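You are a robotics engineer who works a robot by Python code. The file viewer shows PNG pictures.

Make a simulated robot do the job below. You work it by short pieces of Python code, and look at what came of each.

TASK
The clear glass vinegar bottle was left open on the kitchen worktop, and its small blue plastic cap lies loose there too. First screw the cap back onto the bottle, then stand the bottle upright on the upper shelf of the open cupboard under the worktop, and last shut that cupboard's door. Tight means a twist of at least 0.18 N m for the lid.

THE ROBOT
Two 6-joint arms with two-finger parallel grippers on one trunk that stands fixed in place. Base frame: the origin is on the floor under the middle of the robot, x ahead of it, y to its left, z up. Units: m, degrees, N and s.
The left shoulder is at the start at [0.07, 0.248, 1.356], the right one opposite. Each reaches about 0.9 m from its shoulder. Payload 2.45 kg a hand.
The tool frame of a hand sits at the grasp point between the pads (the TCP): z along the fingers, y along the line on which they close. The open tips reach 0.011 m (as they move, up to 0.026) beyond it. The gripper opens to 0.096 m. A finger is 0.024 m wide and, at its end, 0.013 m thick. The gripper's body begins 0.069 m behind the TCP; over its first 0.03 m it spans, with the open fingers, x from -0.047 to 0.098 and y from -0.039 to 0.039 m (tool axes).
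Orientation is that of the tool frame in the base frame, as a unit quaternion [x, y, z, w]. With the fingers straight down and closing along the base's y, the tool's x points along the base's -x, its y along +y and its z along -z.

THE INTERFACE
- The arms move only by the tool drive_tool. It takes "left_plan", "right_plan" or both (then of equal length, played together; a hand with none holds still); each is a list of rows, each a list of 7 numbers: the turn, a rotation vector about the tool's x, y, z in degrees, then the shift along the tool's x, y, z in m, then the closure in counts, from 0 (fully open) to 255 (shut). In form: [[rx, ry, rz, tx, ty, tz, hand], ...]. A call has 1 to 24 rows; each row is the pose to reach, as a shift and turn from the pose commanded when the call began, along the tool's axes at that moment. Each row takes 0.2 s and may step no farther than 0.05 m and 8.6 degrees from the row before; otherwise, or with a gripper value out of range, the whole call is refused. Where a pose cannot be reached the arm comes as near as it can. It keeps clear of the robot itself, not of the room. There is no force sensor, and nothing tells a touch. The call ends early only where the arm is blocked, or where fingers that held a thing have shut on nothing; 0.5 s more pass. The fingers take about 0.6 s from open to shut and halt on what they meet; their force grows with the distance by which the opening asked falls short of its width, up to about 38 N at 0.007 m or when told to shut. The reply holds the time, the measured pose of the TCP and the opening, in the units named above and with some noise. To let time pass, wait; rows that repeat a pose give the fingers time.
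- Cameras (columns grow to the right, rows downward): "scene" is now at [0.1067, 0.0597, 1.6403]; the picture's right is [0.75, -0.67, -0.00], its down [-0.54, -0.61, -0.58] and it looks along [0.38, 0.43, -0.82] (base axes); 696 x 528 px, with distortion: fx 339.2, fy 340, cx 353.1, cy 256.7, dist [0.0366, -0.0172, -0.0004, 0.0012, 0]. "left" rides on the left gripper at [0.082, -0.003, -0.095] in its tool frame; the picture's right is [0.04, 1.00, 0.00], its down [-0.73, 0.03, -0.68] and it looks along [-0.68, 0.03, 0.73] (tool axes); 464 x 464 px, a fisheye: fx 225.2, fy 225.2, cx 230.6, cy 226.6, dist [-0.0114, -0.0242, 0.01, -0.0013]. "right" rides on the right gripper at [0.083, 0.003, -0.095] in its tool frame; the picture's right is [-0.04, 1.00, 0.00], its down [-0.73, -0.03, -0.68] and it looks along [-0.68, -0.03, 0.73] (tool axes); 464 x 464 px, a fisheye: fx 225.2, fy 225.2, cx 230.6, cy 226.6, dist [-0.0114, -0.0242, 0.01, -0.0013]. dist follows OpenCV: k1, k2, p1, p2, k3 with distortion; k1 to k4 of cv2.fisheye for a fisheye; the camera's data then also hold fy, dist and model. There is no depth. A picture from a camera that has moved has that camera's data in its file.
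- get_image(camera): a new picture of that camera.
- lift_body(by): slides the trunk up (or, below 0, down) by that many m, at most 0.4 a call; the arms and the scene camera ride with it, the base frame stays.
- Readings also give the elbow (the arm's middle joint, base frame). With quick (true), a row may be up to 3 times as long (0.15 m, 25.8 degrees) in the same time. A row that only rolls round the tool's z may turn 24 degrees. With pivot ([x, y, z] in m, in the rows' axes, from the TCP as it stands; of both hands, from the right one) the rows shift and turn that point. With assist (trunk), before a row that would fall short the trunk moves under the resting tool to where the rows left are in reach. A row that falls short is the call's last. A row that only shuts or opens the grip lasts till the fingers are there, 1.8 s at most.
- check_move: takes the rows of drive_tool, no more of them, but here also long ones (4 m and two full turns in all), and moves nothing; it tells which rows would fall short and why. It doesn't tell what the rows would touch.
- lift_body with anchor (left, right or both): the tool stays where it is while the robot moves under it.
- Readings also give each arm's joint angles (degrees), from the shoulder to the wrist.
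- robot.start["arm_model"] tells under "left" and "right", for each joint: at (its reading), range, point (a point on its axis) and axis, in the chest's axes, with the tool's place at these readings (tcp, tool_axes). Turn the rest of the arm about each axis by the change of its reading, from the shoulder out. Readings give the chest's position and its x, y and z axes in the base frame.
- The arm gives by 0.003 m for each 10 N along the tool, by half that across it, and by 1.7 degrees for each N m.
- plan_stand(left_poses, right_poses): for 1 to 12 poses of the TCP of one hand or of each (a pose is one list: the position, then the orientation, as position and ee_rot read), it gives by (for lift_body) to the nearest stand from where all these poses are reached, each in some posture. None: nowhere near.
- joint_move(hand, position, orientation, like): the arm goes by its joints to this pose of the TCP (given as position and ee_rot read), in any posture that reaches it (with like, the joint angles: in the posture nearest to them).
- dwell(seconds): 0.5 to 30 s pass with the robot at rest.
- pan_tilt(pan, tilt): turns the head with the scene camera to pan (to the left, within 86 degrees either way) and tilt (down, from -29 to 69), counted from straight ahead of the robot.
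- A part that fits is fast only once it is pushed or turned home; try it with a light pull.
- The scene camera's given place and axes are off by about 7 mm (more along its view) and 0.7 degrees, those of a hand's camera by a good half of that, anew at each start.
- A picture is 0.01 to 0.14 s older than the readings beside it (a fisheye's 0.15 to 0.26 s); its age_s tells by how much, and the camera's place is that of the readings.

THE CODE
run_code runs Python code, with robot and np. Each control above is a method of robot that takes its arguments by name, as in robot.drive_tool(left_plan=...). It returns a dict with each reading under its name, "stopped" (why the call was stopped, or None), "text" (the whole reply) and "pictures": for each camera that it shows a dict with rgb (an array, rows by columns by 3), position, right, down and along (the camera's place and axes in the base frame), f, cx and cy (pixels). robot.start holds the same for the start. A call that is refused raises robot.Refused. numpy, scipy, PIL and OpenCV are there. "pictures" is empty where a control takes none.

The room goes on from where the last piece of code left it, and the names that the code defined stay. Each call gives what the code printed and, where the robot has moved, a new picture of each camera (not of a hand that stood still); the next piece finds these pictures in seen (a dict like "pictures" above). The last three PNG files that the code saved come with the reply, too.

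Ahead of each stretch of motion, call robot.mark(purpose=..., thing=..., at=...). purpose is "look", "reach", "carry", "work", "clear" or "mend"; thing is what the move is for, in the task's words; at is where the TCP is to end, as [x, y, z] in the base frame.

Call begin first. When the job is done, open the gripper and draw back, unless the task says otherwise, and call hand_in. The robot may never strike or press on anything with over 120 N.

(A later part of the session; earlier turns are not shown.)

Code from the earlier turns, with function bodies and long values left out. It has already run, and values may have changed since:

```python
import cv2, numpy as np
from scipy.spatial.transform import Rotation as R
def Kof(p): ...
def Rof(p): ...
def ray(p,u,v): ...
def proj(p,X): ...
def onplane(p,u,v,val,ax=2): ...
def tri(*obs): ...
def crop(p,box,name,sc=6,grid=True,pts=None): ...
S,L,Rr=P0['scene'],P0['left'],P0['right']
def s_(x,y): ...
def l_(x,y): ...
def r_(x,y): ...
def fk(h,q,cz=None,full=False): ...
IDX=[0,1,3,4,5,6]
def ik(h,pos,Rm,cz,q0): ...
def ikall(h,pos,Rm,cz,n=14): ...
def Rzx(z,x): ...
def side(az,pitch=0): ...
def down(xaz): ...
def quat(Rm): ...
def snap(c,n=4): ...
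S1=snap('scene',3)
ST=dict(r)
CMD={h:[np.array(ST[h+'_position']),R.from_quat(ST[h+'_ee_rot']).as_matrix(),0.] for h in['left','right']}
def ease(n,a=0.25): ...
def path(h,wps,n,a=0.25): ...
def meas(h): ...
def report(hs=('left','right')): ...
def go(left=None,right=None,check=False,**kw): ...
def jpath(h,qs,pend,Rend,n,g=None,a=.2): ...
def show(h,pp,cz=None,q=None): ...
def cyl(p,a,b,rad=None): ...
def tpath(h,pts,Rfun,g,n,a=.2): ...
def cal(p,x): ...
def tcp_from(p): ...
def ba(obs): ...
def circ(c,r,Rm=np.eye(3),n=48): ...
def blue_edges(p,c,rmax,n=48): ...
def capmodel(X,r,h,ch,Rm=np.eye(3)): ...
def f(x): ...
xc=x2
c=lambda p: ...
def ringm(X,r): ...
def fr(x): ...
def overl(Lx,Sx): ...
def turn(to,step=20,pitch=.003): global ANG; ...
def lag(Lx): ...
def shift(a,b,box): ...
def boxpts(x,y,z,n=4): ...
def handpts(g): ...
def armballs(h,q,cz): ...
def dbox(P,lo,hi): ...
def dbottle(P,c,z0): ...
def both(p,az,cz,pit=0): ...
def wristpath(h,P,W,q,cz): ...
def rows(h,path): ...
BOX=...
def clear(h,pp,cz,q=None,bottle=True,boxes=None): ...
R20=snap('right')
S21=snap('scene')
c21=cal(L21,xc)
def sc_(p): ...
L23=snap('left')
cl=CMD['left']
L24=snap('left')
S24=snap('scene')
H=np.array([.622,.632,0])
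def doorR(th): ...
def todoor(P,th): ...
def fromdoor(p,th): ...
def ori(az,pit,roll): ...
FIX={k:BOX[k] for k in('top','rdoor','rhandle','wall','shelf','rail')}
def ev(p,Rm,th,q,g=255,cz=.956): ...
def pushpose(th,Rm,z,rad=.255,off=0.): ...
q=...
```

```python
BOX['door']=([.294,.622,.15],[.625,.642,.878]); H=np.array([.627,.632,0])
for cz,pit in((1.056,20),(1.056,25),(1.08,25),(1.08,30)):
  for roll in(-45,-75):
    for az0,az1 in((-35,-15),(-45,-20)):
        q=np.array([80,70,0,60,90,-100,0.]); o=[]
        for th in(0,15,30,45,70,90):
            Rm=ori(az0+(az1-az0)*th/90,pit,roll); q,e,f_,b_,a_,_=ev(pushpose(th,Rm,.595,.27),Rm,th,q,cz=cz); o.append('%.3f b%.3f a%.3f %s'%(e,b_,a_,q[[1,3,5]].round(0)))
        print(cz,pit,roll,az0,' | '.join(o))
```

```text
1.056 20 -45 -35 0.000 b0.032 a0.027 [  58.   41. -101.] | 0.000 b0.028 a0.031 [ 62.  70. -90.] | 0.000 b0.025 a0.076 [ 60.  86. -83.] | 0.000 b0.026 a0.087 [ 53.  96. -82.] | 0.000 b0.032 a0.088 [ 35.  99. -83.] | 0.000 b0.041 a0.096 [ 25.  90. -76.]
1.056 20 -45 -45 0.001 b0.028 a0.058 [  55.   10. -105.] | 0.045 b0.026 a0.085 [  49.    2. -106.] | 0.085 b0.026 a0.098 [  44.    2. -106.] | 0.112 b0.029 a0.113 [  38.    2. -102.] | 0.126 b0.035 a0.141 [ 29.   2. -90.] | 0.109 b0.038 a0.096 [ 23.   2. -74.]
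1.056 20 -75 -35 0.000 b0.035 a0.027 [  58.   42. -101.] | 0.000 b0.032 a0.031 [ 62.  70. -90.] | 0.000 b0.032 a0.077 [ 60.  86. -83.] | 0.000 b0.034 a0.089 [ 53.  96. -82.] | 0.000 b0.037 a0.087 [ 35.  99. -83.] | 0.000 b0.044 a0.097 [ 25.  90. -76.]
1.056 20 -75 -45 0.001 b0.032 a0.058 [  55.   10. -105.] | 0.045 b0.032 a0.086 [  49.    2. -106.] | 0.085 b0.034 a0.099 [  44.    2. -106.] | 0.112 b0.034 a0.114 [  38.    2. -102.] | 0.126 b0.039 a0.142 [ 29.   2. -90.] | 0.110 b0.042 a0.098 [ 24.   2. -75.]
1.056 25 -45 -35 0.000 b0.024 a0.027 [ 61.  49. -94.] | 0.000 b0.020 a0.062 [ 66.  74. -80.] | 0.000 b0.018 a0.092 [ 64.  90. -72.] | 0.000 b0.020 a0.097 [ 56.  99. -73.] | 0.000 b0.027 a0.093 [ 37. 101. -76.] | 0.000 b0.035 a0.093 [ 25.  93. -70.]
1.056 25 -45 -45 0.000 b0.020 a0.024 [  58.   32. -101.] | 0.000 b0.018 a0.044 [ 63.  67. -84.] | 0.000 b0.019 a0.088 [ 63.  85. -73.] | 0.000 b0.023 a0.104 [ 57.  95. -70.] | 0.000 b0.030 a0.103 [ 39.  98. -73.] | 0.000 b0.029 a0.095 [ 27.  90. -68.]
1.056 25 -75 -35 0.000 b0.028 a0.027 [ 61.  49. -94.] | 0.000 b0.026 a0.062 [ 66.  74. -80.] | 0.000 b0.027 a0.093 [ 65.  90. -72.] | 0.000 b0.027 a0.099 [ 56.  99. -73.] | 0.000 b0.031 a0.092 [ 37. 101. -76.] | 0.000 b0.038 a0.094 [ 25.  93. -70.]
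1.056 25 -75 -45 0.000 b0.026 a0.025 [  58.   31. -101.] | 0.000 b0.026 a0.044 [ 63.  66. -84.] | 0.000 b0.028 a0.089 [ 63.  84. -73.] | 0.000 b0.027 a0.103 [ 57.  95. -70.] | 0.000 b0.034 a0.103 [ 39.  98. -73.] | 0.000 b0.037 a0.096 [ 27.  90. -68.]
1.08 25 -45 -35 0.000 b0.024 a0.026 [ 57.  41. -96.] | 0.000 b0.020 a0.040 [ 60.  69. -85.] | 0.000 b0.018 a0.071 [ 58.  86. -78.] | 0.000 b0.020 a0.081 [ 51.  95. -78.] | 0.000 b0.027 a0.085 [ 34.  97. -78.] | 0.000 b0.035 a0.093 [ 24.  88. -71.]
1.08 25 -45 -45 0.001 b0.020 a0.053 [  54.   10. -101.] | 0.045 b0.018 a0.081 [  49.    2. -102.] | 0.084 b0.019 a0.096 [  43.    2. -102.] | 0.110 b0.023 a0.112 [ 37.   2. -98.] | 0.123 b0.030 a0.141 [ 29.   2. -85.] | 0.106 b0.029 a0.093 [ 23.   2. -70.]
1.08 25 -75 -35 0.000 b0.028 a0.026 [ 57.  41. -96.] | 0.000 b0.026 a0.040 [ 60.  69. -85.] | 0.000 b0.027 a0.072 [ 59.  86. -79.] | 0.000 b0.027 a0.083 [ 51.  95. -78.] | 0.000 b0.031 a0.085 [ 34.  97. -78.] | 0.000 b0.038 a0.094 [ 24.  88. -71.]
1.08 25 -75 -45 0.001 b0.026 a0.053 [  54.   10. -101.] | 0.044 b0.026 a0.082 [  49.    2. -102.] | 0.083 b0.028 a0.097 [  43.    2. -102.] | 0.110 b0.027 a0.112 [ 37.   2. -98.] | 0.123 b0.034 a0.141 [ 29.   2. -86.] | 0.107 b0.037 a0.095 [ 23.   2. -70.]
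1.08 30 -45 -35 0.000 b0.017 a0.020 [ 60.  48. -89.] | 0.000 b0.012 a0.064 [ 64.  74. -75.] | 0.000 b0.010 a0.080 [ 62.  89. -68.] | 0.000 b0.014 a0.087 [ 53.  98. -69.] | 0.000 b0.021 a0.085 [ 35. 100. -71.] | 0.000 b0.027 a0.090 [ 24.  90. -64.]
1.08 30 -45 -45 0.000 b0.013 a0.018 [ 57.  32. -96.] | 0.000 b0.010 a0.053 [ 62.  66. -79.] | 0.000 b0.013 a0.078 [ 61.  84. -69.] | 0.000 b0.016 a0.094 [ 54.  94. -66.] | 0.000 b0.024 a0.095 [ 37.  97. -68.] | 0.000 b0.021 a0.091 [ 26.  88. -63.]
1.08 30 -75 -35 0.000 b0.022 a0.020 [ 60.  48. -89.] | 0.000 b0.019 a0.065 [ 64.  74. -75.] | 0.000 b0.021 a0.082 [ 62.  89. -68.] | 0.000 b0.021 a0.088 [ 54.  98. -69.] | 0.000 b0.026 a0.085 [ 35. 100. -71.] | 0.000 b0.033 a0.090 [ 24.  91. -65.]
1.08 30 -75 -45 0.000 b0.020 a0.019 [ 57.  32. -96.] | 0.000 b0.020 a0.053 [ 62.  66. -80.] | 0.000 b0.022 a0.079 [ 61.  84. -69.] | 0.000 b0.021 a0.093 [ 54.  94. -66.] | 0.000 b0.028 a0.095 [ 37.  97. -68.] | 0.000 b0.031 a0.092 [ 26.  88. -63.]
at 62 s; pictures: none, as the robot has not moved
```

```python
def test(pp,q,cz,ths=None):
    for i,(p,Rm,g) in enumerate(pp):
        q,e,f_,b_,a_,ff=ev(p,Rm,0 if ths is None else ths[i],q,g,cz); print(p.round(3),q[IDX].round(0),'e%.3f fing %.3f/%.3f body %.3f arm %.3f'%(e,f_,ff,b_,a_),fk('left',q,cz,True)[2][[3,5]].round(2).tolist())
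    return q
sv=[x for x in CMD['left']]
CMD['left']=[sv[0]+[0,0,.004],sv[1],0]
pA=path('left',[([.65,.469,.618],side(-5),0),([.56,.46,.618],side(-8),160)],8)
q=test(pA,np.array(ST['left_joint angles']),.956)
CMD['left']=[pA[-1][0]+[0,0,.1],pA[-1][1],160]
O0=ori(-27,24,-60); pc=pushpose(0,O0,.58,.285,.025); print('pre',pc)
WB=[([.43,.425,.675],ori(-14,10,-20),255),([.30,.44,.61],ori(-22,18,-40),255),([.22,.52,.58],ori(-27,21,-55),255),([.21,.62,.575],O0,255),([.245,.685,.578],O0,255),(pc,O0,255)]
pB=path('left',WB,20,a=.18)
q=test(pB,q,1.056)
ths=np.linspace(0,90,10); pC=[]
for th in ths:
    Rm=ori(-27+12*th/90,24,-60); pC.append((pushpose(th,Rm,.58,.285),Rm,255))
q=test(pC,q,1.056,ths)
CMD['left']=sv
```

```text
[0.721 0.463 0.615] [ 86.  26.  68. 147. -75.  11.] e0.000 fing 0.097/0.078 body 0.037 arm 0.079 [[0.4, 0.42, 0.9], [0.52, 0.48, 0.62]]
[0.7   0.466 0.617] [ 87.  28.  73. 146. -78.   9.] e0.000 fing 0.084/0.076 body 0.039 arm 0.083 [[0.4, 0.43, 0.91], [0.49, 0.48, 0.62]]
[0.672 0.468 0.618] [ 89.  31.  79. 144. -82.   7.] e0.000 fing 0.076/0.074 body 0.052 arm 0.081 [[0.39, 0.44, 0.92], [0.47, 0.49, 0.62]]
[0.644 0.469 0.618] [ 90.  33.  84. 142. -85.   4.] e0.000 fing 0.077/0.075 body 0.073 arm 0.079 [[0.39, 0.45, 0.92], [0.44, 0.49, 0.62]]
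[0.616 0.468 0.618] [ 91.  36.  89. 138. -88.   1.] e0.000 fing 0.088/0.083 body 0.097 arm 0.077 [[0.38, 0.47, 0.93], [0.41, 0.49, 0.62]]
[0.588 0.465 0.618] [ 91.  38.  93. 135. -91.  -2.] e0.000 fing 0.100/0.086 body 0.099 arm 0.065 [[0.37, 0.48, 0.93], [0.38, 0.49, 0.62]]
[0.567 0.461 0.618] [ 91.  40.  96. 132. -93.  -4.] e0.000 fing 0.110/0.093 body 0.101 arm 0.056 [[0.36, 0.49, 0.93], [0.36, 0.49, 0.62]]
[0.56  0.46  0.618] [ 91.  41.  97. 131. -94.  -5.] e0.000 fing 0.114/0.097 body 0.102 arm 0.053 [[0.36, 0.49, 0.93], [0.36, 0.49, 0.62]]
pre [0.3208 0.6944 0.5906]
[0.555 0.458 0.717] [ 91.  41.  98. 130. -94.  -5.] e0.000 fing 0.117/0.107 body 0.101 arm 0.064 [[0.35, 0.5, 1.03], [0.35, 0.49, 0.72]]
[0.539 0.451 0.712] [ 91.  42. 101. 129. -94.  -5.] e0.000 fing 0.125/0.107 body 0.107 arm 0.064 [[0.35, 0.5, 1.03], [0.34, 0.48, 0.72]]
[0.513 0.441 0.705] [ 91.  44. 105. 126. -94.  -5.] e0.000 fing 0.137/0.112 body 0.112 arm 0.062 [[0.34, 0.51, 1.03], [0.31, 0.48, 0.72]]
[0.478 0.431 0.693] [ 89.  46. 108. 122. -94.  -3.] e0.000 fing 0.150/0.131 body 0.116 arm 0.055 [[0.33, 0.52, 1.02], [0.28, 0.47, 0.72]]
[0.442 0.425 0.68 ] [ 87.  49. 111. 118. -94.  -1.] e0.000 fing 0.159/0.159 body 0.114 arm 0.043 [[0.31, 0.53, 1.01], [0.24, 0.47, 0.71]]
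[0.405 0.426 0.664] [ 83.  52. 111. 113. -93.   2.] e0.000 fing 0.159/0.188 body 0.109 arm 0.031 [[0.3, 0.55, 1.0], [0.21, 0.48, 0.71]]
[0.368 0.428 0.645] [ 79.  54. 110. 109. -94.   6.] e0.000 fing 0.155/0.219 body 0.096 arm 0.028 [[0.28, 0.55, 0.98], [0.18, 0.49, 0.69]]
[0.332 0.433 0.626] [ 73.  55. 108. 106. -95.  11.] e0.000 fing 0.150/0.251 body 0.086 arm 0.027 [[0.27, 0.55, 0.96], [0.15, 0.5, 0.68]]
[0.299 0.44  0.61 ] [ 69.  55. 106. 103. -96.  17.] e0.000 fing 0.143/0.284 body 0.081 arm 0.018 [[0.26, 0.56, 0.95], [0.12, 0.51, 0.67]]
[0.266 0.458 0.597] [ 63.  56. 101. 100. -98.  24.] e0.000 fing 0.133/0.324 body 0.070 arm 0.013 [[0.24, 0.56, 0.93], [0.09, 0.54, 0.66]]
[0.235 0.489 0.586] [  58.   58.   95.   97. -100.   32.] e0.000 fing 0.119/0.358 body 0.064 arm 0.015 [[0.22, 0.57, 0.92], [0.06, 0.57, 0.66]]
[0.219 0.523 0.58 ] [  54.   59.   87.   96. -101.   42.] e0.000 fing 0.103/0.364 body 0.071 arm 0.022 [[0.21, 0.57, 0.92], [0.05, 0.61, 0.65]]
[0.214 0.562 0.577] [  52.   61.   80.   96. -101.   50.] e0.000 fing 0.076/0.363 body 0.075 arm 0.029 [[0.2, 0.58, 0.92], [0.04, 0.65, 0.66]]
[0.21  0.604 0.575] [  48.   61.   71.   98. -103.   60.] e0.000 fing 0.058/0.362 body 0.092 arm 0.037 [[0.19, 0.58, 0.91], [0.04, 0.69, 0.66]]
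[0.215 0.644 0.575] [  43.   60.   61.  102. -104.   70.] e0.000 fing 0.050/0.356 body 0.114 arm 0.045 [[0.17, 0.57, 0.9], [0.05, 0.73, 0.66]]
[0.238 0.681 0.577] [  38.   59.   49.  108. -104.   80.] e0.000 fing 0.038/0.333 body 0.111 arm 0.053 [[0.17, 0.57, 0.89], [0.07, 0.77, 0.66]]
[0.266 0.69  0.581] [  40.   59.   46.  108. -102.   83.] e0.000 fing 0.024/0.304 body 0.095 arm 0.047 [[0.17, 0.57, 0.89], [0.1, 0.78, 0.66]]
[0.295 0.694 0.586] [ 44.  59.  45. 106. -99.  85.] e0.000 fing 0.024/0.276 body 0.075 arm 0.039 [[0.18, 0.57, 0.9], [0.13, 0.78, 0.67]]
[0.314 0.694 0.589] [ 47.  59.  45. 105. -97.  87.] e0.000 fing 0.025/0.257 body 0.059 arm 0.033 [[0.19, 0.57, 0.9], [0.15, 0.78, 0.67]]
[0.321 0.694 0.591] [ 48.  59.  45. 104. -96.  87.] e0.000 fing 0.025/0.250 body 0.054 arm 0.031 [[0.19, 0.57, 0.9], [0.15, 0.78, 0.67]]
[0.321 0.669 0.591] [ 55.  61.  55.  98. -93.  80.] e0.000 fing 0.000/0.250 body 0.040 arm 0.026 [[0.2, 0.58, 0.93], [0.15, 0.76, 0.67]]
[0.32  0.618 0.591] [ 66.  63.  71.  93. -87.  69.] e0.000 fing 0.000/0.250 body 0.037 arm 0.031 [[0.21, 0.58, 0.96], [0.15, 0.7, 0.67]]
[0.329 0.567 0.591] [ 72.  63.  83.  94. -82.  60.] e0.000 fing 0.000/0.248 body 0.034 arm 0.057 [[0.22, 0.58, 0.97], [0.16, 0.64, 0.67]]
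[0.347 0.518 0.591] [ 75.  60.  92.  99. -80.  52.] e0.000 fing 0.000/0.245 body 0.031 arm 0.077 [[0.24, 0.57, 0.98], [0.17, 0.59, 0.67]]
[0.373 0.473 0.591] [ 77.  55.  98. 107. -80.  47.] e0.000 fing 0.000/0.243 body 0.029 arm 0.078 [[0.28, 0.55, 0.98], [0.2, 0.54, 0.67]]
[0.408 0.434 0.591] [ 78.  47. 102. 116. -82.  45.] e0.000 fing 0.000/0.193 body 0.028 arm 0.075 [[0.32, 0.52, 0.97], [0.23, 0.5, 0.67]]
[0.448 0.401 0.591] [ 80.  39. 103. 125. -83.  46.] e0.000 fing 0.000/0.142 body 0.027 arm 0.070 [[0.35, 0.49, 0.98], [0.27, 0.46, 0.67]]
[0.491 0.377 0.591] [ 82.  32. 101. 133. -81.  49.] e0.000 fing 0.000/0.093 body 0.028 arm 0.071 [[0.38, 0.45, 0.98], [0.31, 0.43, 0.67]]
[0.537 0.361 0.591] [ 83.  27.  97. 139. -78.  53.] e0.000 fing 0.000/0.045 body 0.031 arm 0.081 [[0.4, 0.42, 0.98], [0.36, 0.41, 0.67]]
[0.586 0.353 0.591] [ 84.  22.  91. 143. -73.  58.] e0.000 fing 0.000/0.012 body 0.034 arm 0.091 [[0.41, 0.39, 0.99], [0.4, 0.4, 0.67]]
at 62 s; pictures: none, as the robot has not moved
```

```python
sv=[x for x in CMD['left']]
CMD['left']=[pA[-1][0]+[0,0,.1],pA[-1][1],160]
O0=ori(-22,24,-60); RAD=.293; pc=pushpose(0,O0,.585,RAD,.025); print('pre',pc)
WB=[([.42,.385,.68],ori(-10,12,-20),255),([.27,.375,.62],ori(-12,22,-38),255),([.18,.46,.585],ori(-15,24,-52),255),([.18,.60,.58],ori(-19,24,-60),255),([.235,.685,.585],O0,255),(pc,O0,255)]
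pB=path('left',WB,21,a=.16)
q=test(pB,np.array([91,41,0,97,131,-94,-5.]),1.056)
ths=np.linspace(0,90,10); pC=[]
for th in ths:
    Rm=ori(-22+5*th/90,24,-60); pC.append((pushpose(th,Rm,.585,RAD),Rm,255))
q=test(pC,q,1.056,ths)
print(max(np.linalg.norm(a[0]-b[0]) for a,b in zip(pB[:-1],pB[1:])))
CMD['left']=sv
```

```text
pre [0.312  0.693  0.5956]
[0.555 0.456 0.717] [ 91.  41.  99. 131. -94.  -6.] e0.000 fing 0.119/0.105 body 0.101 arm 0.066 [[0.36, 0.49, 1.03], [0.35, 0.48, 0.72]]
[0.538 0.443 0.713] [ 91.  41. 102. 131. -95.  -6.] e0.000 fing 0.133/0.100 body 0.113 arm 0.071 [[0.35, 0.5, 1.03], [0.33, 0.47, 0.72]]
[0.511 0.423 0.707] [ 91.  41. 108. 130. -97.  -7.] e0.000 fing 0.155/0.100 body 0.133 arm 0.079 [[0.35, 0.5, 1.03], [0.31, 0.45, 0.72]]
[0.474 0.402 0.697] [ 89.  42. 114. 129. -99.  -6.] e0.000 fing 0.180/0.117 body 0.151 arm 0.082 [[0.35, 0.5, 1.02], [0.27, 0.43, 0.72]]
[0.436 0.388 0.685] [  86.   43.  118.  127. -101.   -5.] e0.000 fing 0.198/0.140 body 0.161 arm 0.080 [[0.34, 0.5, 1.01], [0.24, 0.42, 0.72]]
[0.396 0.382 0.672] [  82.   44.  121.  124. -103.   -4.] e0.000 fing 0.205/0.169 body 0.162 arm 0.071 [[0.33, 0.51, 0.99], [0.2, 0.42, 0.72]]
[0.354 0.379 0.655] [  76.   45.  122.  122. -106.   -2.] e0.000 fing 0.209/0.204 body 0.160 arm 0.053 [[0.32, 0.51, 0.96], [0.16, 0.41, 0.71]]
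[0.312 0.376 0.637] [  69.   44.  122.  120. -109.    1.] e0.000 fing 0.211/0.242 body 0.162 arm 0.039 [[0.31, 0.51, 0.93], [0.12, 0.41, 0.7]]
[0.273 0.375 0.621] [  63.   44.  121.  119. -111.    5.] e0.000 fing 0.217/0.278 body 0.163 arm 0.033 [[0.3, 0.51, 0.91], [0.09, 0.41, 0.7]]
[0.235 0.388 0.607] [  57.   45.  118.  116. -114.   10.] e0.000 fing 0.214/0.321 body 0.159 arm 0.027 [[0.28, 0.51, 0.88], [0.05, 0.43, 0.69]]
[0.197 0.421 0.593] [  51.   48.  111.  112. -114.   18.] e0.000 fing 0.200/0.369 body 0.151 arm 0.020 [[0.25, 0.53, 0.87], [0.01, 0.47, 0.67]]
[0.18  0.459 0.585] [  49.   52.  105.  109. -111.   27.] e0.000 fing 0.175/0.401 body 0.141 arm 0.019 [[0.22, 0.55, 0.88], [-0.0, 0.51, 0.67]]
[0.18  0.499 0.583] [  50.   57.   98.  105. -107.   35.] e0.000 fing 0.142/0.409 body 0.127 arm 0.022 [[0.21, 0.56, 0.9], [-0.0, 0.55, 0.67]]
[0.18  0.546 0.581] [  49.   60.   90.  103. -105.   45.] e0.000 fing 0.110/0.398 body 0.120 arm 0.032 [[0.19, 0.57, 0.91], [0.0, 0.6, 0.67]]
[0.18  0.591 0.58 ] [  46.   61.   80.  103. -105.   56.] e0.000 fing 0.091/0.391 body 0.125 arm 0.041 [[0.18, 0.58, 0.91], [0.0, 0.65, 0.66]]
[0.189 0.634 0.581] [  43.   62.   70.  105. -106.   65.] e0.000 fing 0.075/0.381 body 0.136 arm 0.048 [[0.17, 0.58, 0.91], [0.01, 0.7, 0.66]]
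[0.218 0.675 0.583] [  42.   61.   59.  108. -104.   75.] e0.000 fing 0.052/0.352 body 0.125 arm 0.050 [[0.17, 0.58, 0.9], [0.04, 0.74, 0.67]]
[0.25  0.688 0.587] [  44.   61.   55.  107. -101.   79.] e0.000 fing 0.033/0.319 body 0.105 arm 0.045 [[0.17, 0.58, 0.91], [0.08, 0.76, 0.67]]
[0.282 0.692 0.591] [ 49.  62.  54. 105. -97.  81.] e0.000 fing 0.024/0.287 body 0.081 arm 0.038 [[0.19, 0.58, 0.92], [0.11, 0.76, 0.68]]
[0.304 0.693 0.594] [ 52.  62.  54. 103. -95.  83.] e0.000 fing 0.025/0.266 body 0.065 arm 0.033 [[0.19, 0.58, 0.92], [0.13, 0.76, 0.68]]
[0.312 0.693 0.596] [ 53.  62.  54. 102. -94.  83.] e0.000 fing 0.025/0.258 body 0.058 arm 0.032 [[0.2, 0.58, 0.93], [0.14, 0.76, 0.68]]
[0.312 0.668 0.596] [ 59.  63.  62.  98. -91.  77.] e0.000 fing 0.000/0.258 body 0.044 arm 0.035 [[0.2, 0.58, 0.94], [0.14, 0.74, 0.68]]
[0.312 0.616 0.596] [ 68.  65.  76.  94. -85.  66.] e0.000 fing 0.000/0.258 body 0.046 arm 0.045 [[0.21, 0.59, 0.97], [0.14, 0.68, 0.68]]
[0.321 0.564 0.596] [ 74.  65.  87.  95. -81.  57.] e0.000 fing 0.000/0.257 body 0.042 arm 0.070 [[0.21, 0.59, 0.98], [0.14, 0.63, 0.68]]
[0.339 0.514 0.596] [ 76.  62.  96. 101. -80.  50.] e0.000 fing 0.000/0.254 body 0.037 arm 0.084 [[0.24, 0.58, 0.98], [0.16, 0.58, 0.68]]
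[0.367 0.468 0.596] [ 78.  55. 101. 108. -81.  45.] e0.000 fing 0.000/0.246 body 0.032 arm 0.081 [[0.27, 0.56, 0.98], [0.19, 0.53, 0.68]]
[0.402 0.427 0.596] [ 79.  47. 104. 117. -83.  43.] e0.000 fing 0.000/0.194 body 0.029 arm 0.075 [[0.32, 0.52, 0.98], [0.22, 0.49, 0.68]]
[0.444 0.394 0.596] [ 81.  39. 105. 126. -83.  44.] e0.000 fing 0.000/0.142 body 0.027 arm 0.069 [[0.35, 0.49, 0.98], [0.26, 0.45, 0.68]]
[0.488 0.37  0.596] [ 82.  32. 103. 133. -82.  48.] e0.000 fing 0.000/0.091 body 0.026 arm 0.070 [[0.38, 0.45, 0.98], [0.31, 0.43, 0.68]]
[0.536 0.354 0.596] [ 84.  27.  98. 138. -78.  52.] e0.000 fing 0.000/0.042 body 0.027 arm 0.080 [[0.4, 0.42, 0.99], [0.36, 0.41, 0.68]]
[0.586 0.346 0.596] [ 85.  22.  91. 141. -72.  57.] e0.000 fing 0.000/0.004 body 0.029 arm 0.089 [[0.41, 0.39, 0.99], [0.41, 0.4, 0.68]]
0.05183718639341867
at 62 s; pictures: none, as the robot has not moved
```

```python
sv=[x for x in CMD['left']]
CMD['left']=[pA[-1][0]+[0,0,.1],pA[-1][1],160]
WB=[([.42,.395,.69],ori(-10,12,-20),255),([.28,.39,.655],ori(-12,21,-38),255),([.20,.46,.635],ori(-15,24,-52),255),([.195,.60,.615],ori(-19,24,-60),255),([.24,.685,.598],O0,255),(pc,O0,255)]
pB=path('left',WB,21,a=.16)
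q=test(pB,np.array([91,41,0,97,131,-94,-5.]),1.056); print(max(np.linalg.norm(a[0]-b[0]) for a,b in zip(pB[:-1],pB[1:])))
CMD['left']=sv
robot.mark(purpose='clear',thing='vinegar bottle',at=[.56,.46,.618])
pu=sv[0]+[0,0,.0035]
r=go(left=[(pu,sv[1],255),(pu,sv[1],0)]+pA)
L25=snap('left'); S25=snap('scene'); crop(S25,(220,170,350,300),'a.png',7)
```

```text
[0.555 0.456 0.717] [ 91.  41.  99. 131. -94.  -6.] e0.000 fing 0.118/0.106 body 0.101 arm 0.066 [[0.36, 0.5, 1.03], [0.35, 0.49, 0.72]]
[0.539 0.445 0.714] [ 91.  42. 102. 130. -95.  -6.] e0.000 fing 0.131/0.102 body 0.112 arm 0.069 [[0.35, 0.5, 1.03], [0.33, 0.47, 0.72]]
[0.513 0.428 0.709] [ 91.  42. 108. 129. -96.  -7.] e0.000 fing 0.150/0.103 body 0.129 arm 0.075 [[0.35, 0.5, 1.03], [0.31, 0.46, 0.72]]
[0.477 0.41  0.702] [ 90.  44. 114. 128. -97.  -7.] e0.000 fing 0.172/0.119 body 0.143 arm 0.075 [[0.34, 0.51, 1.03], [0.27, 0.44, 0.73]]
[0.44  0.398 0.694] [ 88.  46. 118. 125. -98.  -6.] e0.000 fing 0.188/0.143 body 0.151 arm 0.069 [[0.33, 0.52, 1.02], [0.24, 0.43, 0.73]]
[0.401 0.394 0.686] [ 86.  49. 122. 121. -98.  -5.] e0.000 fing 0.194/0.171 body 0.151 arm 0.058 [[0.31, 0.53, 1.01], [0.2, 0.43, 0.73]]
[0.36  0.392 0.676] [ 81.  52. 124. 118. -99.  -4.] e0.000 fing 0.195/0.205 body 0.146 arm 0.052 [[0.3, 0.54, 0.99], [0.16, 0.43, 0.73]]
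[0.319 0.39  0.665] [  76.   54.  125.  114. -100.   -2.] e0.000 fing 0.196/0.240 body 0.146 arm 0.035 [[0.28, 0.55, 0.97], [0.13, 0.43, 0.73]]
[0.282 0.39  0.655] [  71.   55.  125.  111. -101.    1.] e0.000 fing 0.200/0.274 body 0.146 arm 0.022 [[0.26, 0.56, 0.96], [0.09, 0.43, 0.73]]
[0.244 0.404 0.647] [  66.   59.  123.  106. -101.    6.] e0.000 fing 0.196/0.314 body 0.140 arm 0.020 [[0.24, 0.57, 0.95], [0.06, 0.45, 0.73]]
[0.21  0.436 0.64 ] [ 64.  65. 118.  99. -97.  15.] e0.000 fing 0.181/0.358 body 0.130 arm 0.045 [[0.2, 0.59, 0.96], [0.03, 0.48, 0.72]]
[0.199 0.47  0.633] [ 65.  71. 112.  94. -92.  24.] e0.000 fing 0.156/0.384 body 0.118 arm 0.077 [[0.17, 0.6, 0.98], [0.02, 0.52, 0.72]]
[0.197 0.509 0.627] [ 67.  76. 105.  90. -88.  34.] e0.000 fing 0.124/0.390 body 0.108 arm 0.102 [[0.15, 0.61, 0.99], [0.02, 0.56, 0.71]]
[0.196 0.552 0.622] [ 67.  76.  96.  88. -88.  44.] e0.000 fing 0.094/0.381 body 0.104 arm 0.108 [[0.14, 0.61, 0.99], [0.02, 0.61, 0.71]]
[0.195 0.594 0.616] [ 62.  74.  87.  89. -93.  54.] e0.000 fing 0.075/0.376 body 0.112 arm 0.092 [[0.15, 0.61, 0.98], [0.02, 0.65, 0.7]]
[0.203 0.636 0.608] [ 55.  69.  76.  94. -98.  63.] e0.000 fing 0.061/0.367 body 0.125 arm 0.069 [[0.16, 0.6, 0.95], [0.03, 0.7, 0.69]]
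[0.225 0.675 0.6  ] [  49.   65.   63.  101. -101.   73.] e0.000 fing 0.046/0.344 body 0.118 arm 0.054 [[0.17, 0.59, 0.93], [0.05, 0.74, 0.68]]
[0.253 0.688 0.597] [ 48.  64.  57. 103. -99.  78.] e0.000 fing 0.030/0.317 body 0.103 arm 0.046 [[0.18, 0.58, 0.92], [0.08, 0.76, 0.68]]
[0.283 0.692 0.596] [ 51.  63.  55. 103. -96.  81.] e0.000 fing 0.024/0.286 body 0.080 arm 0.039 [[0.19, 0.58, 0.92], [0.11, 0.76, 0.68]]
[0.305 0.693 0.596] [ 53.  62.  54. 103. -94.  82.] e0.000 fing 0.025/0.265 body 0.065 arm 0.034 [[0.19, 0.58, 0.92], [0.13, 0.76, 0.68]]
[0.312 0.693 0.596] [ 53.  62.  54. 102. -94.  83.] e0.000 fing 0.025/0.258 body 0.058 arm 0.032 [[0.2, 0.58, 0.93], [0.14, 0.76, 0.68]]
0.04726112982085353
left pos [0.5567 0.4584 0.62  ] err mm [-3.3 -1.6  2. ] rot err(tool) [0.3  0.06 0.25] w 0.036 q [91.9, 41.6, 0.0, 98.9, 130.5, -94.1, -6.7] elbow [0.3532, 0.497, 0.9359]
clock 64.1 chest [0.0036, 0.0002, 0.9553] stopped None
at 64 s; pictures: scene, left, a.png
```

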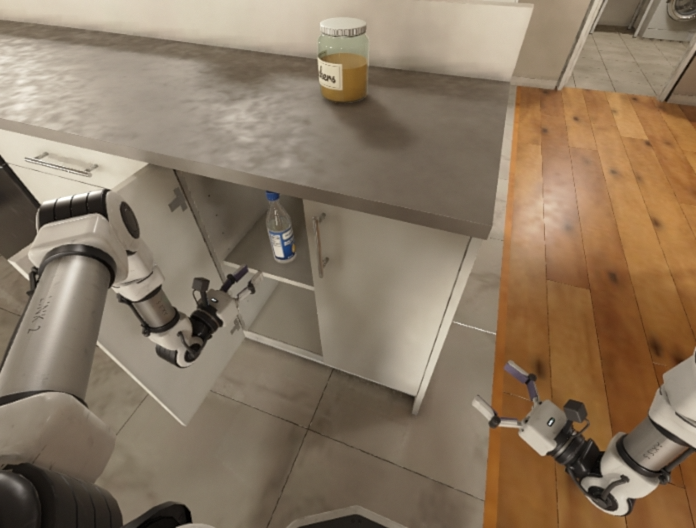

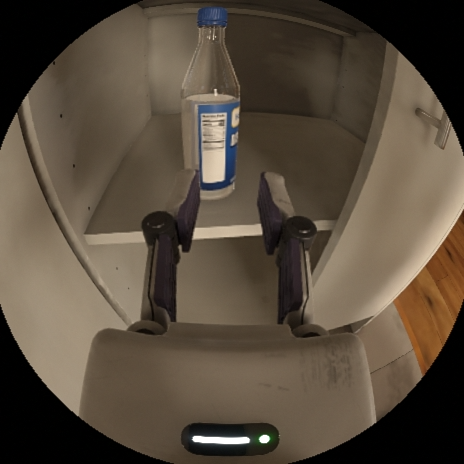

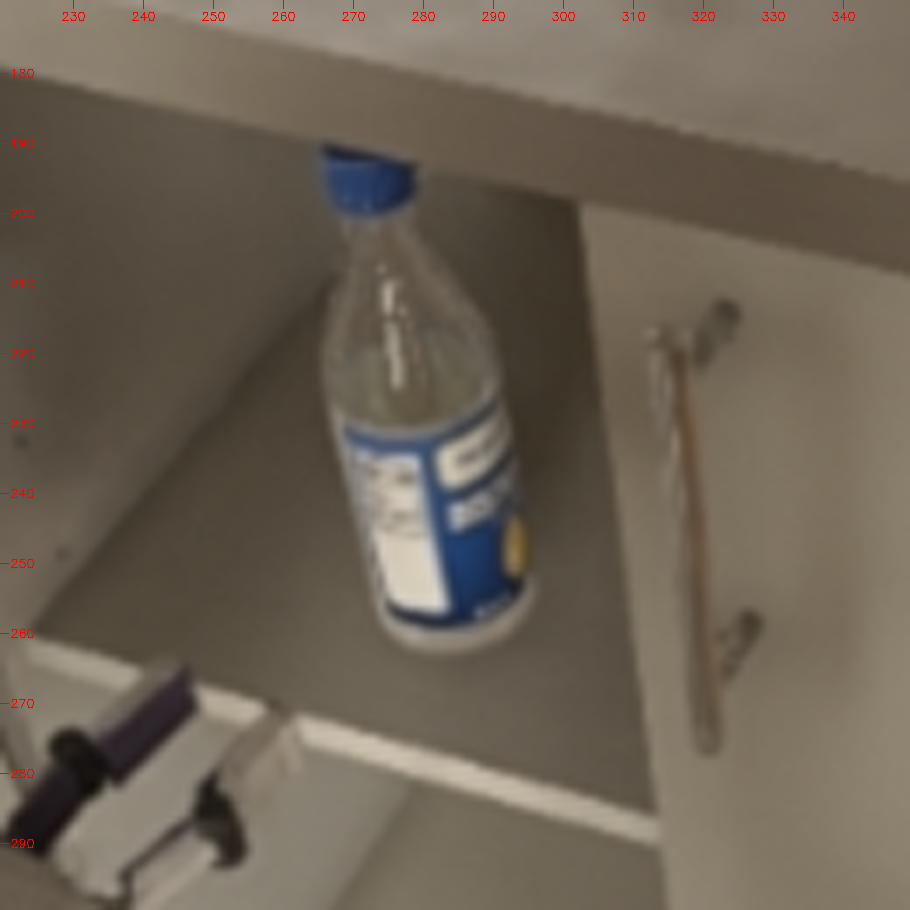

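```python
robot.mark(purpose='reach',thing='cupboard door',at=pc.round(3).tolist())
r=robot.lift_body(by=0.12); ST.update(r)
for h in CMD: CMD[h][0]=CMD[h][0]+[0,0,.12]
report(); CZ=ST['chest position'][2]
L26=snap('left'); S26=snap('scene')
WB=[([.42,.395,.712],ori(-10,12,-20),255),([.28,.395,.682],ori(-12,21,-38),255),([.20,.46,.658],ori(-15,24,-52),255),([.195,.60,.628],ori(-19,24,-60),255),([.238,.686,.602],O0,255),(pc,O0,255)]
pB=path('left',WB,22,a=.16)
q=test(pB,np.array(ST['left_joint angles']),CZ); go(left=pB,check=True)
crop(L25,(300,20,464,330),'a.png',3); crop(L26,(300,20,464,330),'b.png',3)
```

```text
left pos [0.5566 0.4582 0.7383] err mm [-3.4 -1.8  0.3] rot err(tool) [0.13 0.06 0.25] w 0.036 q [91.9, 41.6, 0.0, 98.9, 130.3, -94.1, -6.8] elbow [0.3515, 0.4985, 1.0536]
right pos [ 0.4967 -0.1298  0.7206] err mm [-3.3  0.2  0.6] rot err(tool) [ 0.27 -0.21  0.12] w 0.0956 q [88.1, 10.5, 0.0, 102.4, 108.7, -95.0, -13.4] elbow [0.4363, -0.3203, 1.0339]
clock 66.2 chest [0.0041, 0.0011, 1.0747] stopped None
[0.555 0.456 0.737] [ 92.  41.  99. 131. -94.  -6.] e0.000 fing 0.118/0.098 body 0.091 arm 0.068 [[0.35, 0.5, 1.05], [0.35, 0.49, 0.74]]
[0.541 0.446 0.735] [ 92.  42. 102. 130. -94.  -6.] e0.000 fing 0.130/0.101 body 0.102 arm 0.072 [[0.35, 0.5, 1.05], [0.34, 0.47, 0.74]]
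[0.517 0.43  0.73 ] [ 92.  42. 107. 130. -95.  -7.] e0.000 fing 0.149/0.101 body 0.121 arm 0.077 [[0.35, 0.5, 1.05], [0.31, 0.46, 0.74]]
[0.483 0.411 0.724] [ 91.  43. 113. 128. -97.  -7.] e0.000 fing 0.171/0.114 body 0.143 arm 0.082 [[0.34, 0.51, 1.05], [0.28, 0.44, 0.75]]
[0.448 0.398 0.717] [ 89.  45. 118. 126. -97.  -7.] e0.000 fing 0.187/0.137 body 0.152 arm 0.079 [[0.33, 0.52, 1.04], [0.25, 0.43, 0.75]]
[0.411 0.395 0.71 ] [ 87.  49. 121. 122. -97.  -6.] e0.000 fing 0.193/0.164 body 0.152 arm 0.066 [[0.31, 0.53, 1.03], [0.21, 0.43, 0.76]]
[0.372 0.395 0.702] [ 84.  53. 124. 117. -96.  -5.] e0.000 fing 0.192/0.196 body 0.145 arm 0.056 [[0.29, 0.55, 1.02], [0.18, 0.43, 0.76]]
[0.332 0.395 0.694] [ 80.  57. 126. 113. -96.  -4.] e0.000 fing 0.192/0.231 body 0.142 arm 0.056 [[0.27, 0.56, 1.01], [0.14, 0.43, 0.76]]
[0.294 0.395 0.686] [ 76.  59. 126. 110. -97.  -1.] e0.000 fing 0.193/0.264 body 0.142 arm 0.051 [[0.25, 0.57, 1.0], [0.1, 0.43, 0.76]]
[0.259 0.4   0.677] [ 70.  61. 125. 106. -98.   3.] e0.000 fing 0.196/0.299 body 0.139 arm 0.046 [[0.23, 0.58, 0.98], [0.07, 0.44, 0.75]]
[0.222 0.424 0.668] [ 67.  66. 121. 100. -96.  10.] e0.000 fing 0.185/0.342 body 0.132 arm 0.062 [[0.2, 0.59, 0.99], [0.04, 0.47, 0.75]]
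[0.201 0.456 0.659] [ 66.  72. 115.  95. -91.  20.] e0.000 fing 0.168/0.376 body 0.124 arm 0.091 [[0.17, 0.6, 1.0], [0.02, 0.5, 0.74]]
[0.198 0.489 0.651] [ 68.  75. 109.  91. -88.  29.] e0.000 fing 0.140/0.394 body 0.113 arm 0.111 [[0.15, 0.61, 1.01], [0.02, 0.54, 0.74]]
[0.196 0.529 0.643] [ 67.  76. 101.  89. -87.  38.] e0.000 fing 0.109/0.386 body 0.104 arm 0.118 [[0.14, 0.61, 1.01], [0.02, 0.58, 0.73]]
[0.195 0.57  0.635] [ 63.  74.  92.  89. -91.  48.] e0.000 fing 0.084/0.379 body 0.105 arm 0.104 [[0.15, 0.61, 1.0], [0.02, 0.63, 0.72]]
[0.195 0.608 0.626] [ 57.  70.  82.  93. -97.  57.] e0.000 fing 0.071/0.375 body 0.117 arm 0.082 [[0.16, 0.6, 0.98], [0.02, 0.67, 0.71]]
[0.208 0.65  0.614] [  49.   65.   69.  100. -102.   67.] e0.000 fing 0.056/0.362 body 0.125 arm 0.061 [[0.17, 0.59, 0.95], [0.03, 0.72, 0.7]]
[0.23  0.682 0.604] [  43.   61.   57.  108. -103.   77.] e0.000 fing 0.046/0.340 body 0.118 arm 0.054 [[0.17, 0.58, 0.92], [0.05, 0.75, 0.69]]
[0.257 0.69  0.599] [  43.   60.   52.  109. -101.   81.] e0.000 fing 0.029/0.313 body 0.101 arm 0.048 [[0.18, 0.57, 0.92], [0.08, 0.76, 0.68]]
[0.286 0.692 0.596] [ 45.  59.  50. 109. -98.  84.] e0.000 fing 0.024/0.284 body 0.079 arm 0.041 [[0.18, 0.57, 0.92], [0.11, 0.76, 0.68]]
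[0.305 0.693 0.596] [ 46.  58.  49. 109. -96.  85.] e0.000 fing 0.025/0.265 body 0.064 arm 0.037 [[0.19, 0.57, 0.92], [0.13, 0.76, 0.68]]
[0.312 0.693 0.596] [ 47.  58.  48. 109. -95.  85.] e0.000 fing 0.025/0.258 body 0.058 arm 0.035 [[0.19, 0.57, 0.92], [0.14, 0.76, 0.68]]
every row is in reach
at 66 s; pictures: scene, right, left, a.png, b.png
```

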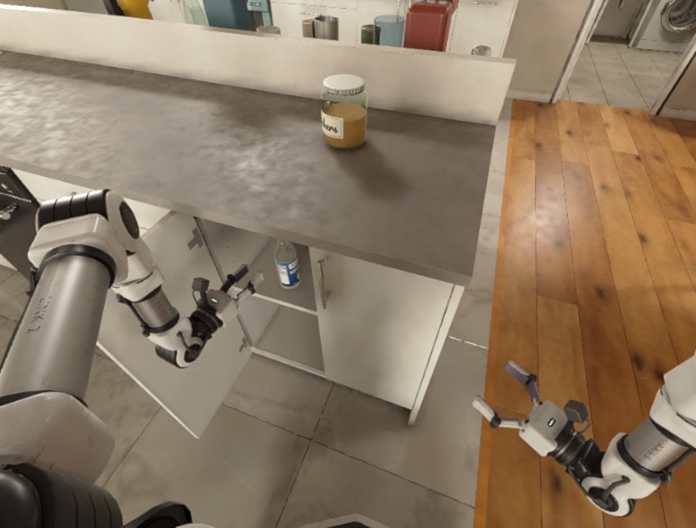

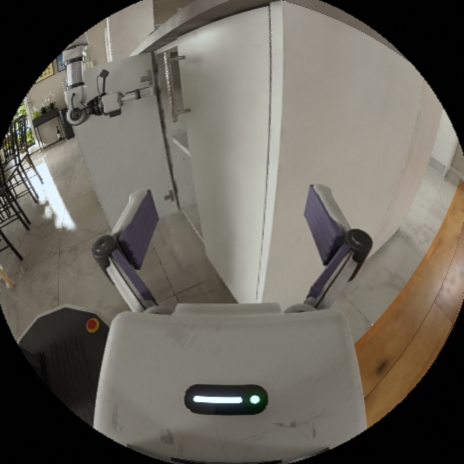

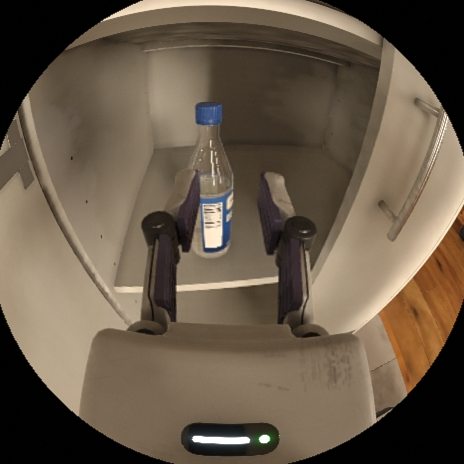

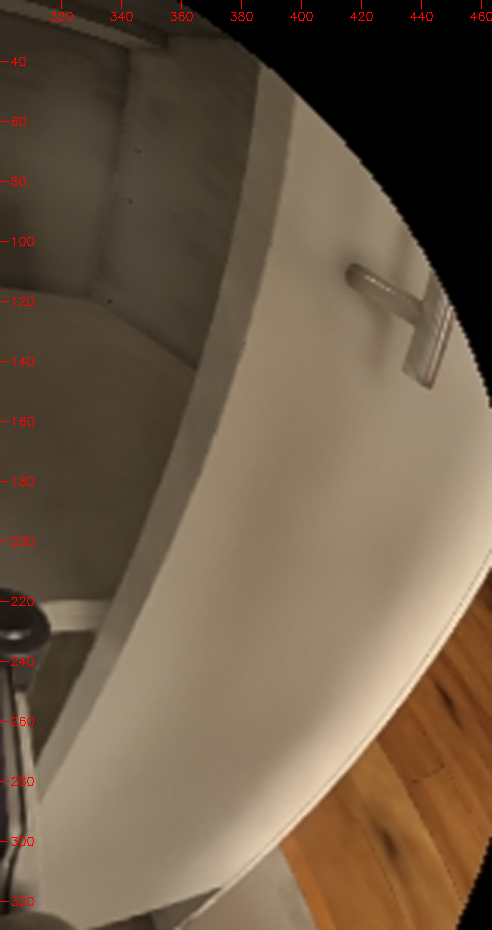

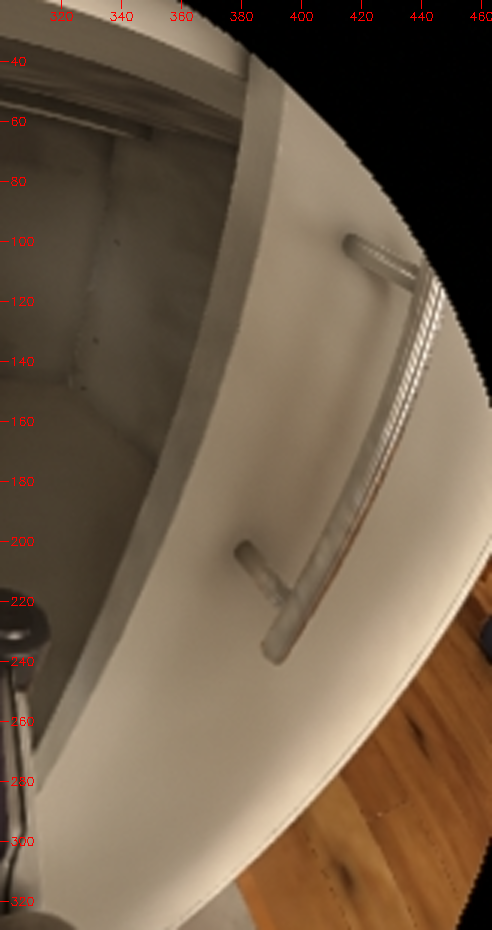

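```python
print('post',tri((cal(L25,xc),417.3,110.3),(cal(L26,xc),380.8,202.5)),tri((cal(L25,xc),417.3,110.3),(cal(L26,xc),380.8,202.5),(sc_(S21),326.8,258.5)))
r=go(left=pB); L27=snap('left'); S27=snap('scene'); R27=snap('right')
lo,hi=BOX['door']; edge=np.array([[lo[0],y,z] for y in(lo[1],hi[1]) for z in np.arange(.4,.72,.02)]+[[.625,.642,z] for z in np.arange(.16,.88,.04)])
crop(L27,(0,0,464,464),'a.png',2,pts=proj(cal(L27,xc),edge))
```

```text
post (array([0.6248, 0.2638, 0.6909]), [0.0014, 0.0014]) (array([0.62  , 0.2694, 0.692 ]), [0.0014, 0.0028, 0.0016])
left pos [0.3095 0.6916 0.5999] err mm [-2.5 -1.4  4.3] rot err(tool) [-0.01 -0.3   0.01] w 0.0 q [49.0, 59.5, 0.0, 51.0, 106.6, -95.1, 83.5] elbow [0.1956, 0.5718, 0.924]
clock 71.1 chest [0.0027, 0.0024, 1.0758] stopped None
at 71 s; pictures: scene, left, a.png
```

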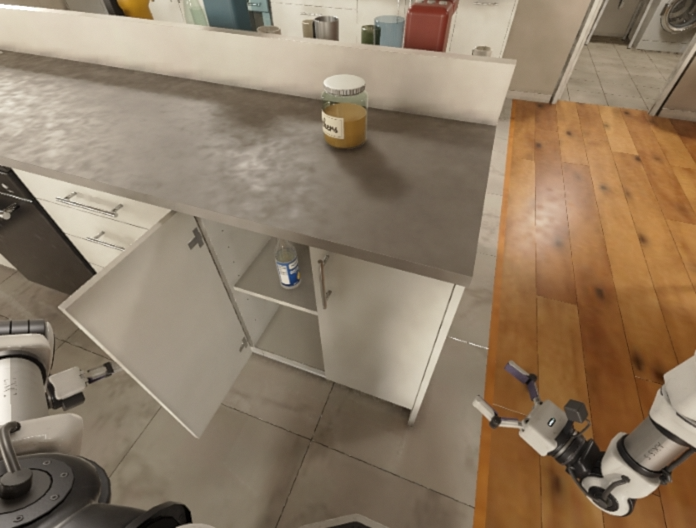

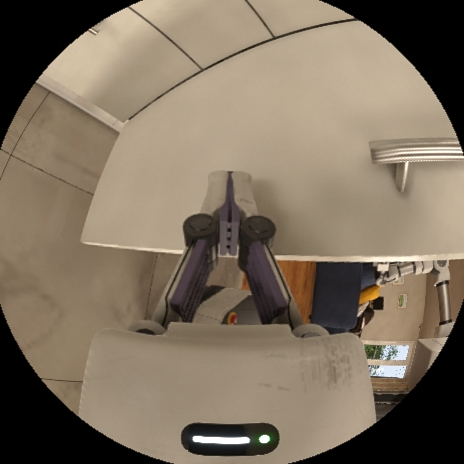

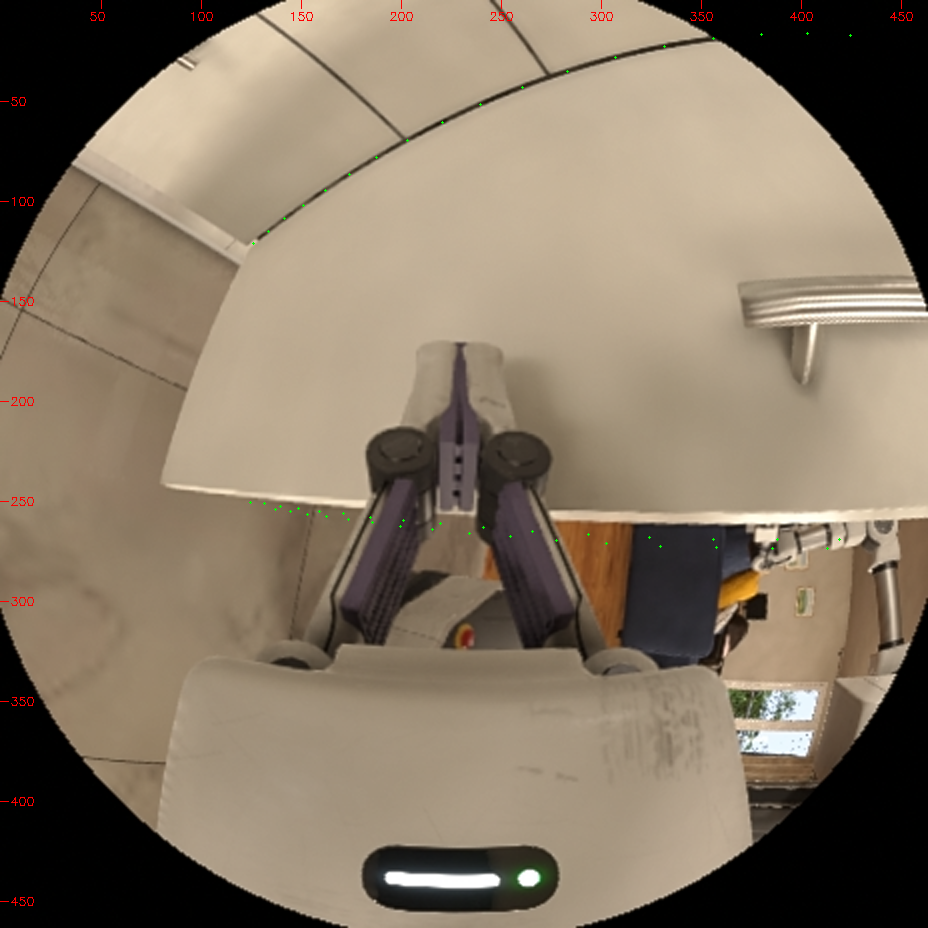

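```python
RAD=.279; pC=[]; n=19; ths=-4+92*ease(n,.25)
for i,th in enumerate(ths):
    Rm=ori(-22+5*max(th,0)/90,24,-60); rad=RAD+(.293-RAD)*max(0,1-(i+1)/3); pC.append((pushpose(th,Rm,.583,rad),Rm,255))
q=test(pC,np.array(ST['left_joint angles']),CZ,np.maximum(ths,0))
t_=robot.check_move(left_plan=rows('left',pC))['text']; print(t_)
if 'every row' in t_:
    robot.mark(purpose='work',thing='cupboard door',at=[.595,.358,.594])
    r=go(left=pC); L28=snap('left'); S28=snap('scene'); R28=snap('right')
    crop(S28,(170,190,400,420),'a.png',4); crop(R28,(100,20,260,260),'b.png',4)
```

```text
[0.319 0.685 0.594] [ 49.  58.  51. 108. -94.  84.] e0.000 fing 0.017/0.251 body 0.048 arm 0.032 [[0.2, 0.57, 0.92], [0.14, 0.76, 0.68]]
[0.322 0.674 0.594] [ 52.  58.  54. 106. -93.  81.] e0.000 fing 0.006/0.248 body 0.039 arm 0.029 [[0.21, 0.57, 0.93], [0.15, 0.75, 0.68]]
[0.325 0.657 0.594] [ 56.  59.  60. 104. -92.  77.] e0.000 fing 0.000/0.245 body 0.034 arm 0.024 [[0.21, 0.57, 0.94], [0.15, 0.73, 0.68]]
[0.325 0.634 0.594] [ 60.  60.  67. 101. -90.  72.] e0.000 fing 0.000/0.245 body 0.035 arm 0.023 [[0.22, 0.57, 0.95], [0.15, 0.7, 0.68]]
[0.327 0.603 0.594] [ 64.  60.  74. 100. -87.  66.] e0.000 fing -0.000/0.244 body 0.033 arm 0.028 [[0.23, 0.57, 0.96], [0.15, 0.67, 0.68]]
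[0.333 0.571 0.594] [ 67.  59.  81. 101. -86.  61.] e0.000 fing 0.000/0.243 body 0.031 arm 0.041 [[0.24, 0.57, 0.97], [0.16, 0.64, 0.68]]
[0.343 0.54  0.594] [ 70.  58.  87. 103. -84.  56.] e0.000 fing 0.000/0.241 body 0.029 arm 0.057 [[0.25, 0.57, 0.98], [0.17, 0.61, 0.68]]
[0.357 0.51  0.594] [ 72.  55.  91. 107. -84.  52.] e0.000 fing 0.000/0.239 body 0.028 arm 0.061 [[0.27, 0.56, 0.98], [0.18, 0.58, 0.68]]
[0.374 0.482 0.594] [ 73.  52.  95. 111. -84.  50.] e0.000 fing 0.000/0.238 body 0.028 arm 0.063 [[0.29, 0.54, 0.98], [0.2, 0.55, 0.68]]
[0.394 0.456 0.594] [ 74.  48.  97. 115. -84.  48.] e0.000 fing 0.000/0.216 body 0.028 arm 0.064 [[0.31, 0.53, 0.98], [0.22, 0.52, 0.68]]
[0.417 0.432 0.594] [ 76.  43.  99. 120. -84.  47.] e0.000 fing 0.000/0.184 body 0.028 arm 0.064 [[0.33, 0.51, 0.98], [0.24, 0.49, 0.68]]
[0.443 0.411 0.594] [ 77.  39.  99. 125. -84.  48.] e0.000 fing 0.000/0.151 body 0.027 arm 0.064 [[0.35, 0.48, 0.98], [0.26, 0.47, 0.68]]
[0.47  0.395 0.594] [ 78.  35.  98. 129. -83.  50.] e0.000 fing 0.000/0.120 body 0.028 arm 0.067 [[0.37, 0.46, 0.98], [0.29, 0.45, 0.68]]
[0.497 0.381 0.594] [ 79.  31.  97. 133. -81.  52.] e0.000 fing 0.000/0.089 body 0.031 arm 0.072 [[0.38, 0.44, 0.98], [0.32, 0.44, 0.68]]
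[0.525 0.371 0.594] [ 80.  28.  94. 136. -79.  54.] e0.000 fing -0.000/0.060 body 0.033 arm 0.080 [[0.39, 0.42, 0.99], [0.35, 0.43, 0.68]]
[0.547 0.365 0.594] [ 80.  26.  92. 138. -76.  56.] e0.000 fing 0.000/0.038 body 0.034 arm 0.088 [[0.4, 0.41, 0.99], [0.37, 0.42, 0.68]]
[0.563 0.362 0.594] [ 81.  25.  90. 139. -75.  57.] e0.000 fing 0.000/0.025 body 0.035 arm 0.094 [[0.4, 0.4, 0.99], [0.38, 0.42, 0.68]]
[0.573 0.361 0.594] [ 81.  24.  88. 140. -73.  58.] e0.000 fing 0.000/0.019 body 0.035 arm 0.099 [[0.41, 0.4, 0.99], [0.39, 0.42, 0.68]]
[0.577 0.361 0.594] [ 81.  24.  88. 140. -73.  59.] e0.000 fing 0.000/0.019 body 0.035 arm 0.098 [[0.41, 0.4, 0.99], [0.4, 0.42, 0.68]]
every row is in reach
left pos [0.5727 0.3605 0.595 ] err mm [-3.9 -0.3  1.4] rot err(tool) [ 0.08 -0.37 -0.34] w 0.0 q [81.4, 24.1, 0.0, 89.3, 139.3, -73.8, 58.1] elbow [0.4051, 0.4009, 0.9945]
clock 75.8 chest [0.0049, 0.0008, 1.075] stopped None
at 76 s; pictures: scene, right, left, a.png, b.png
```

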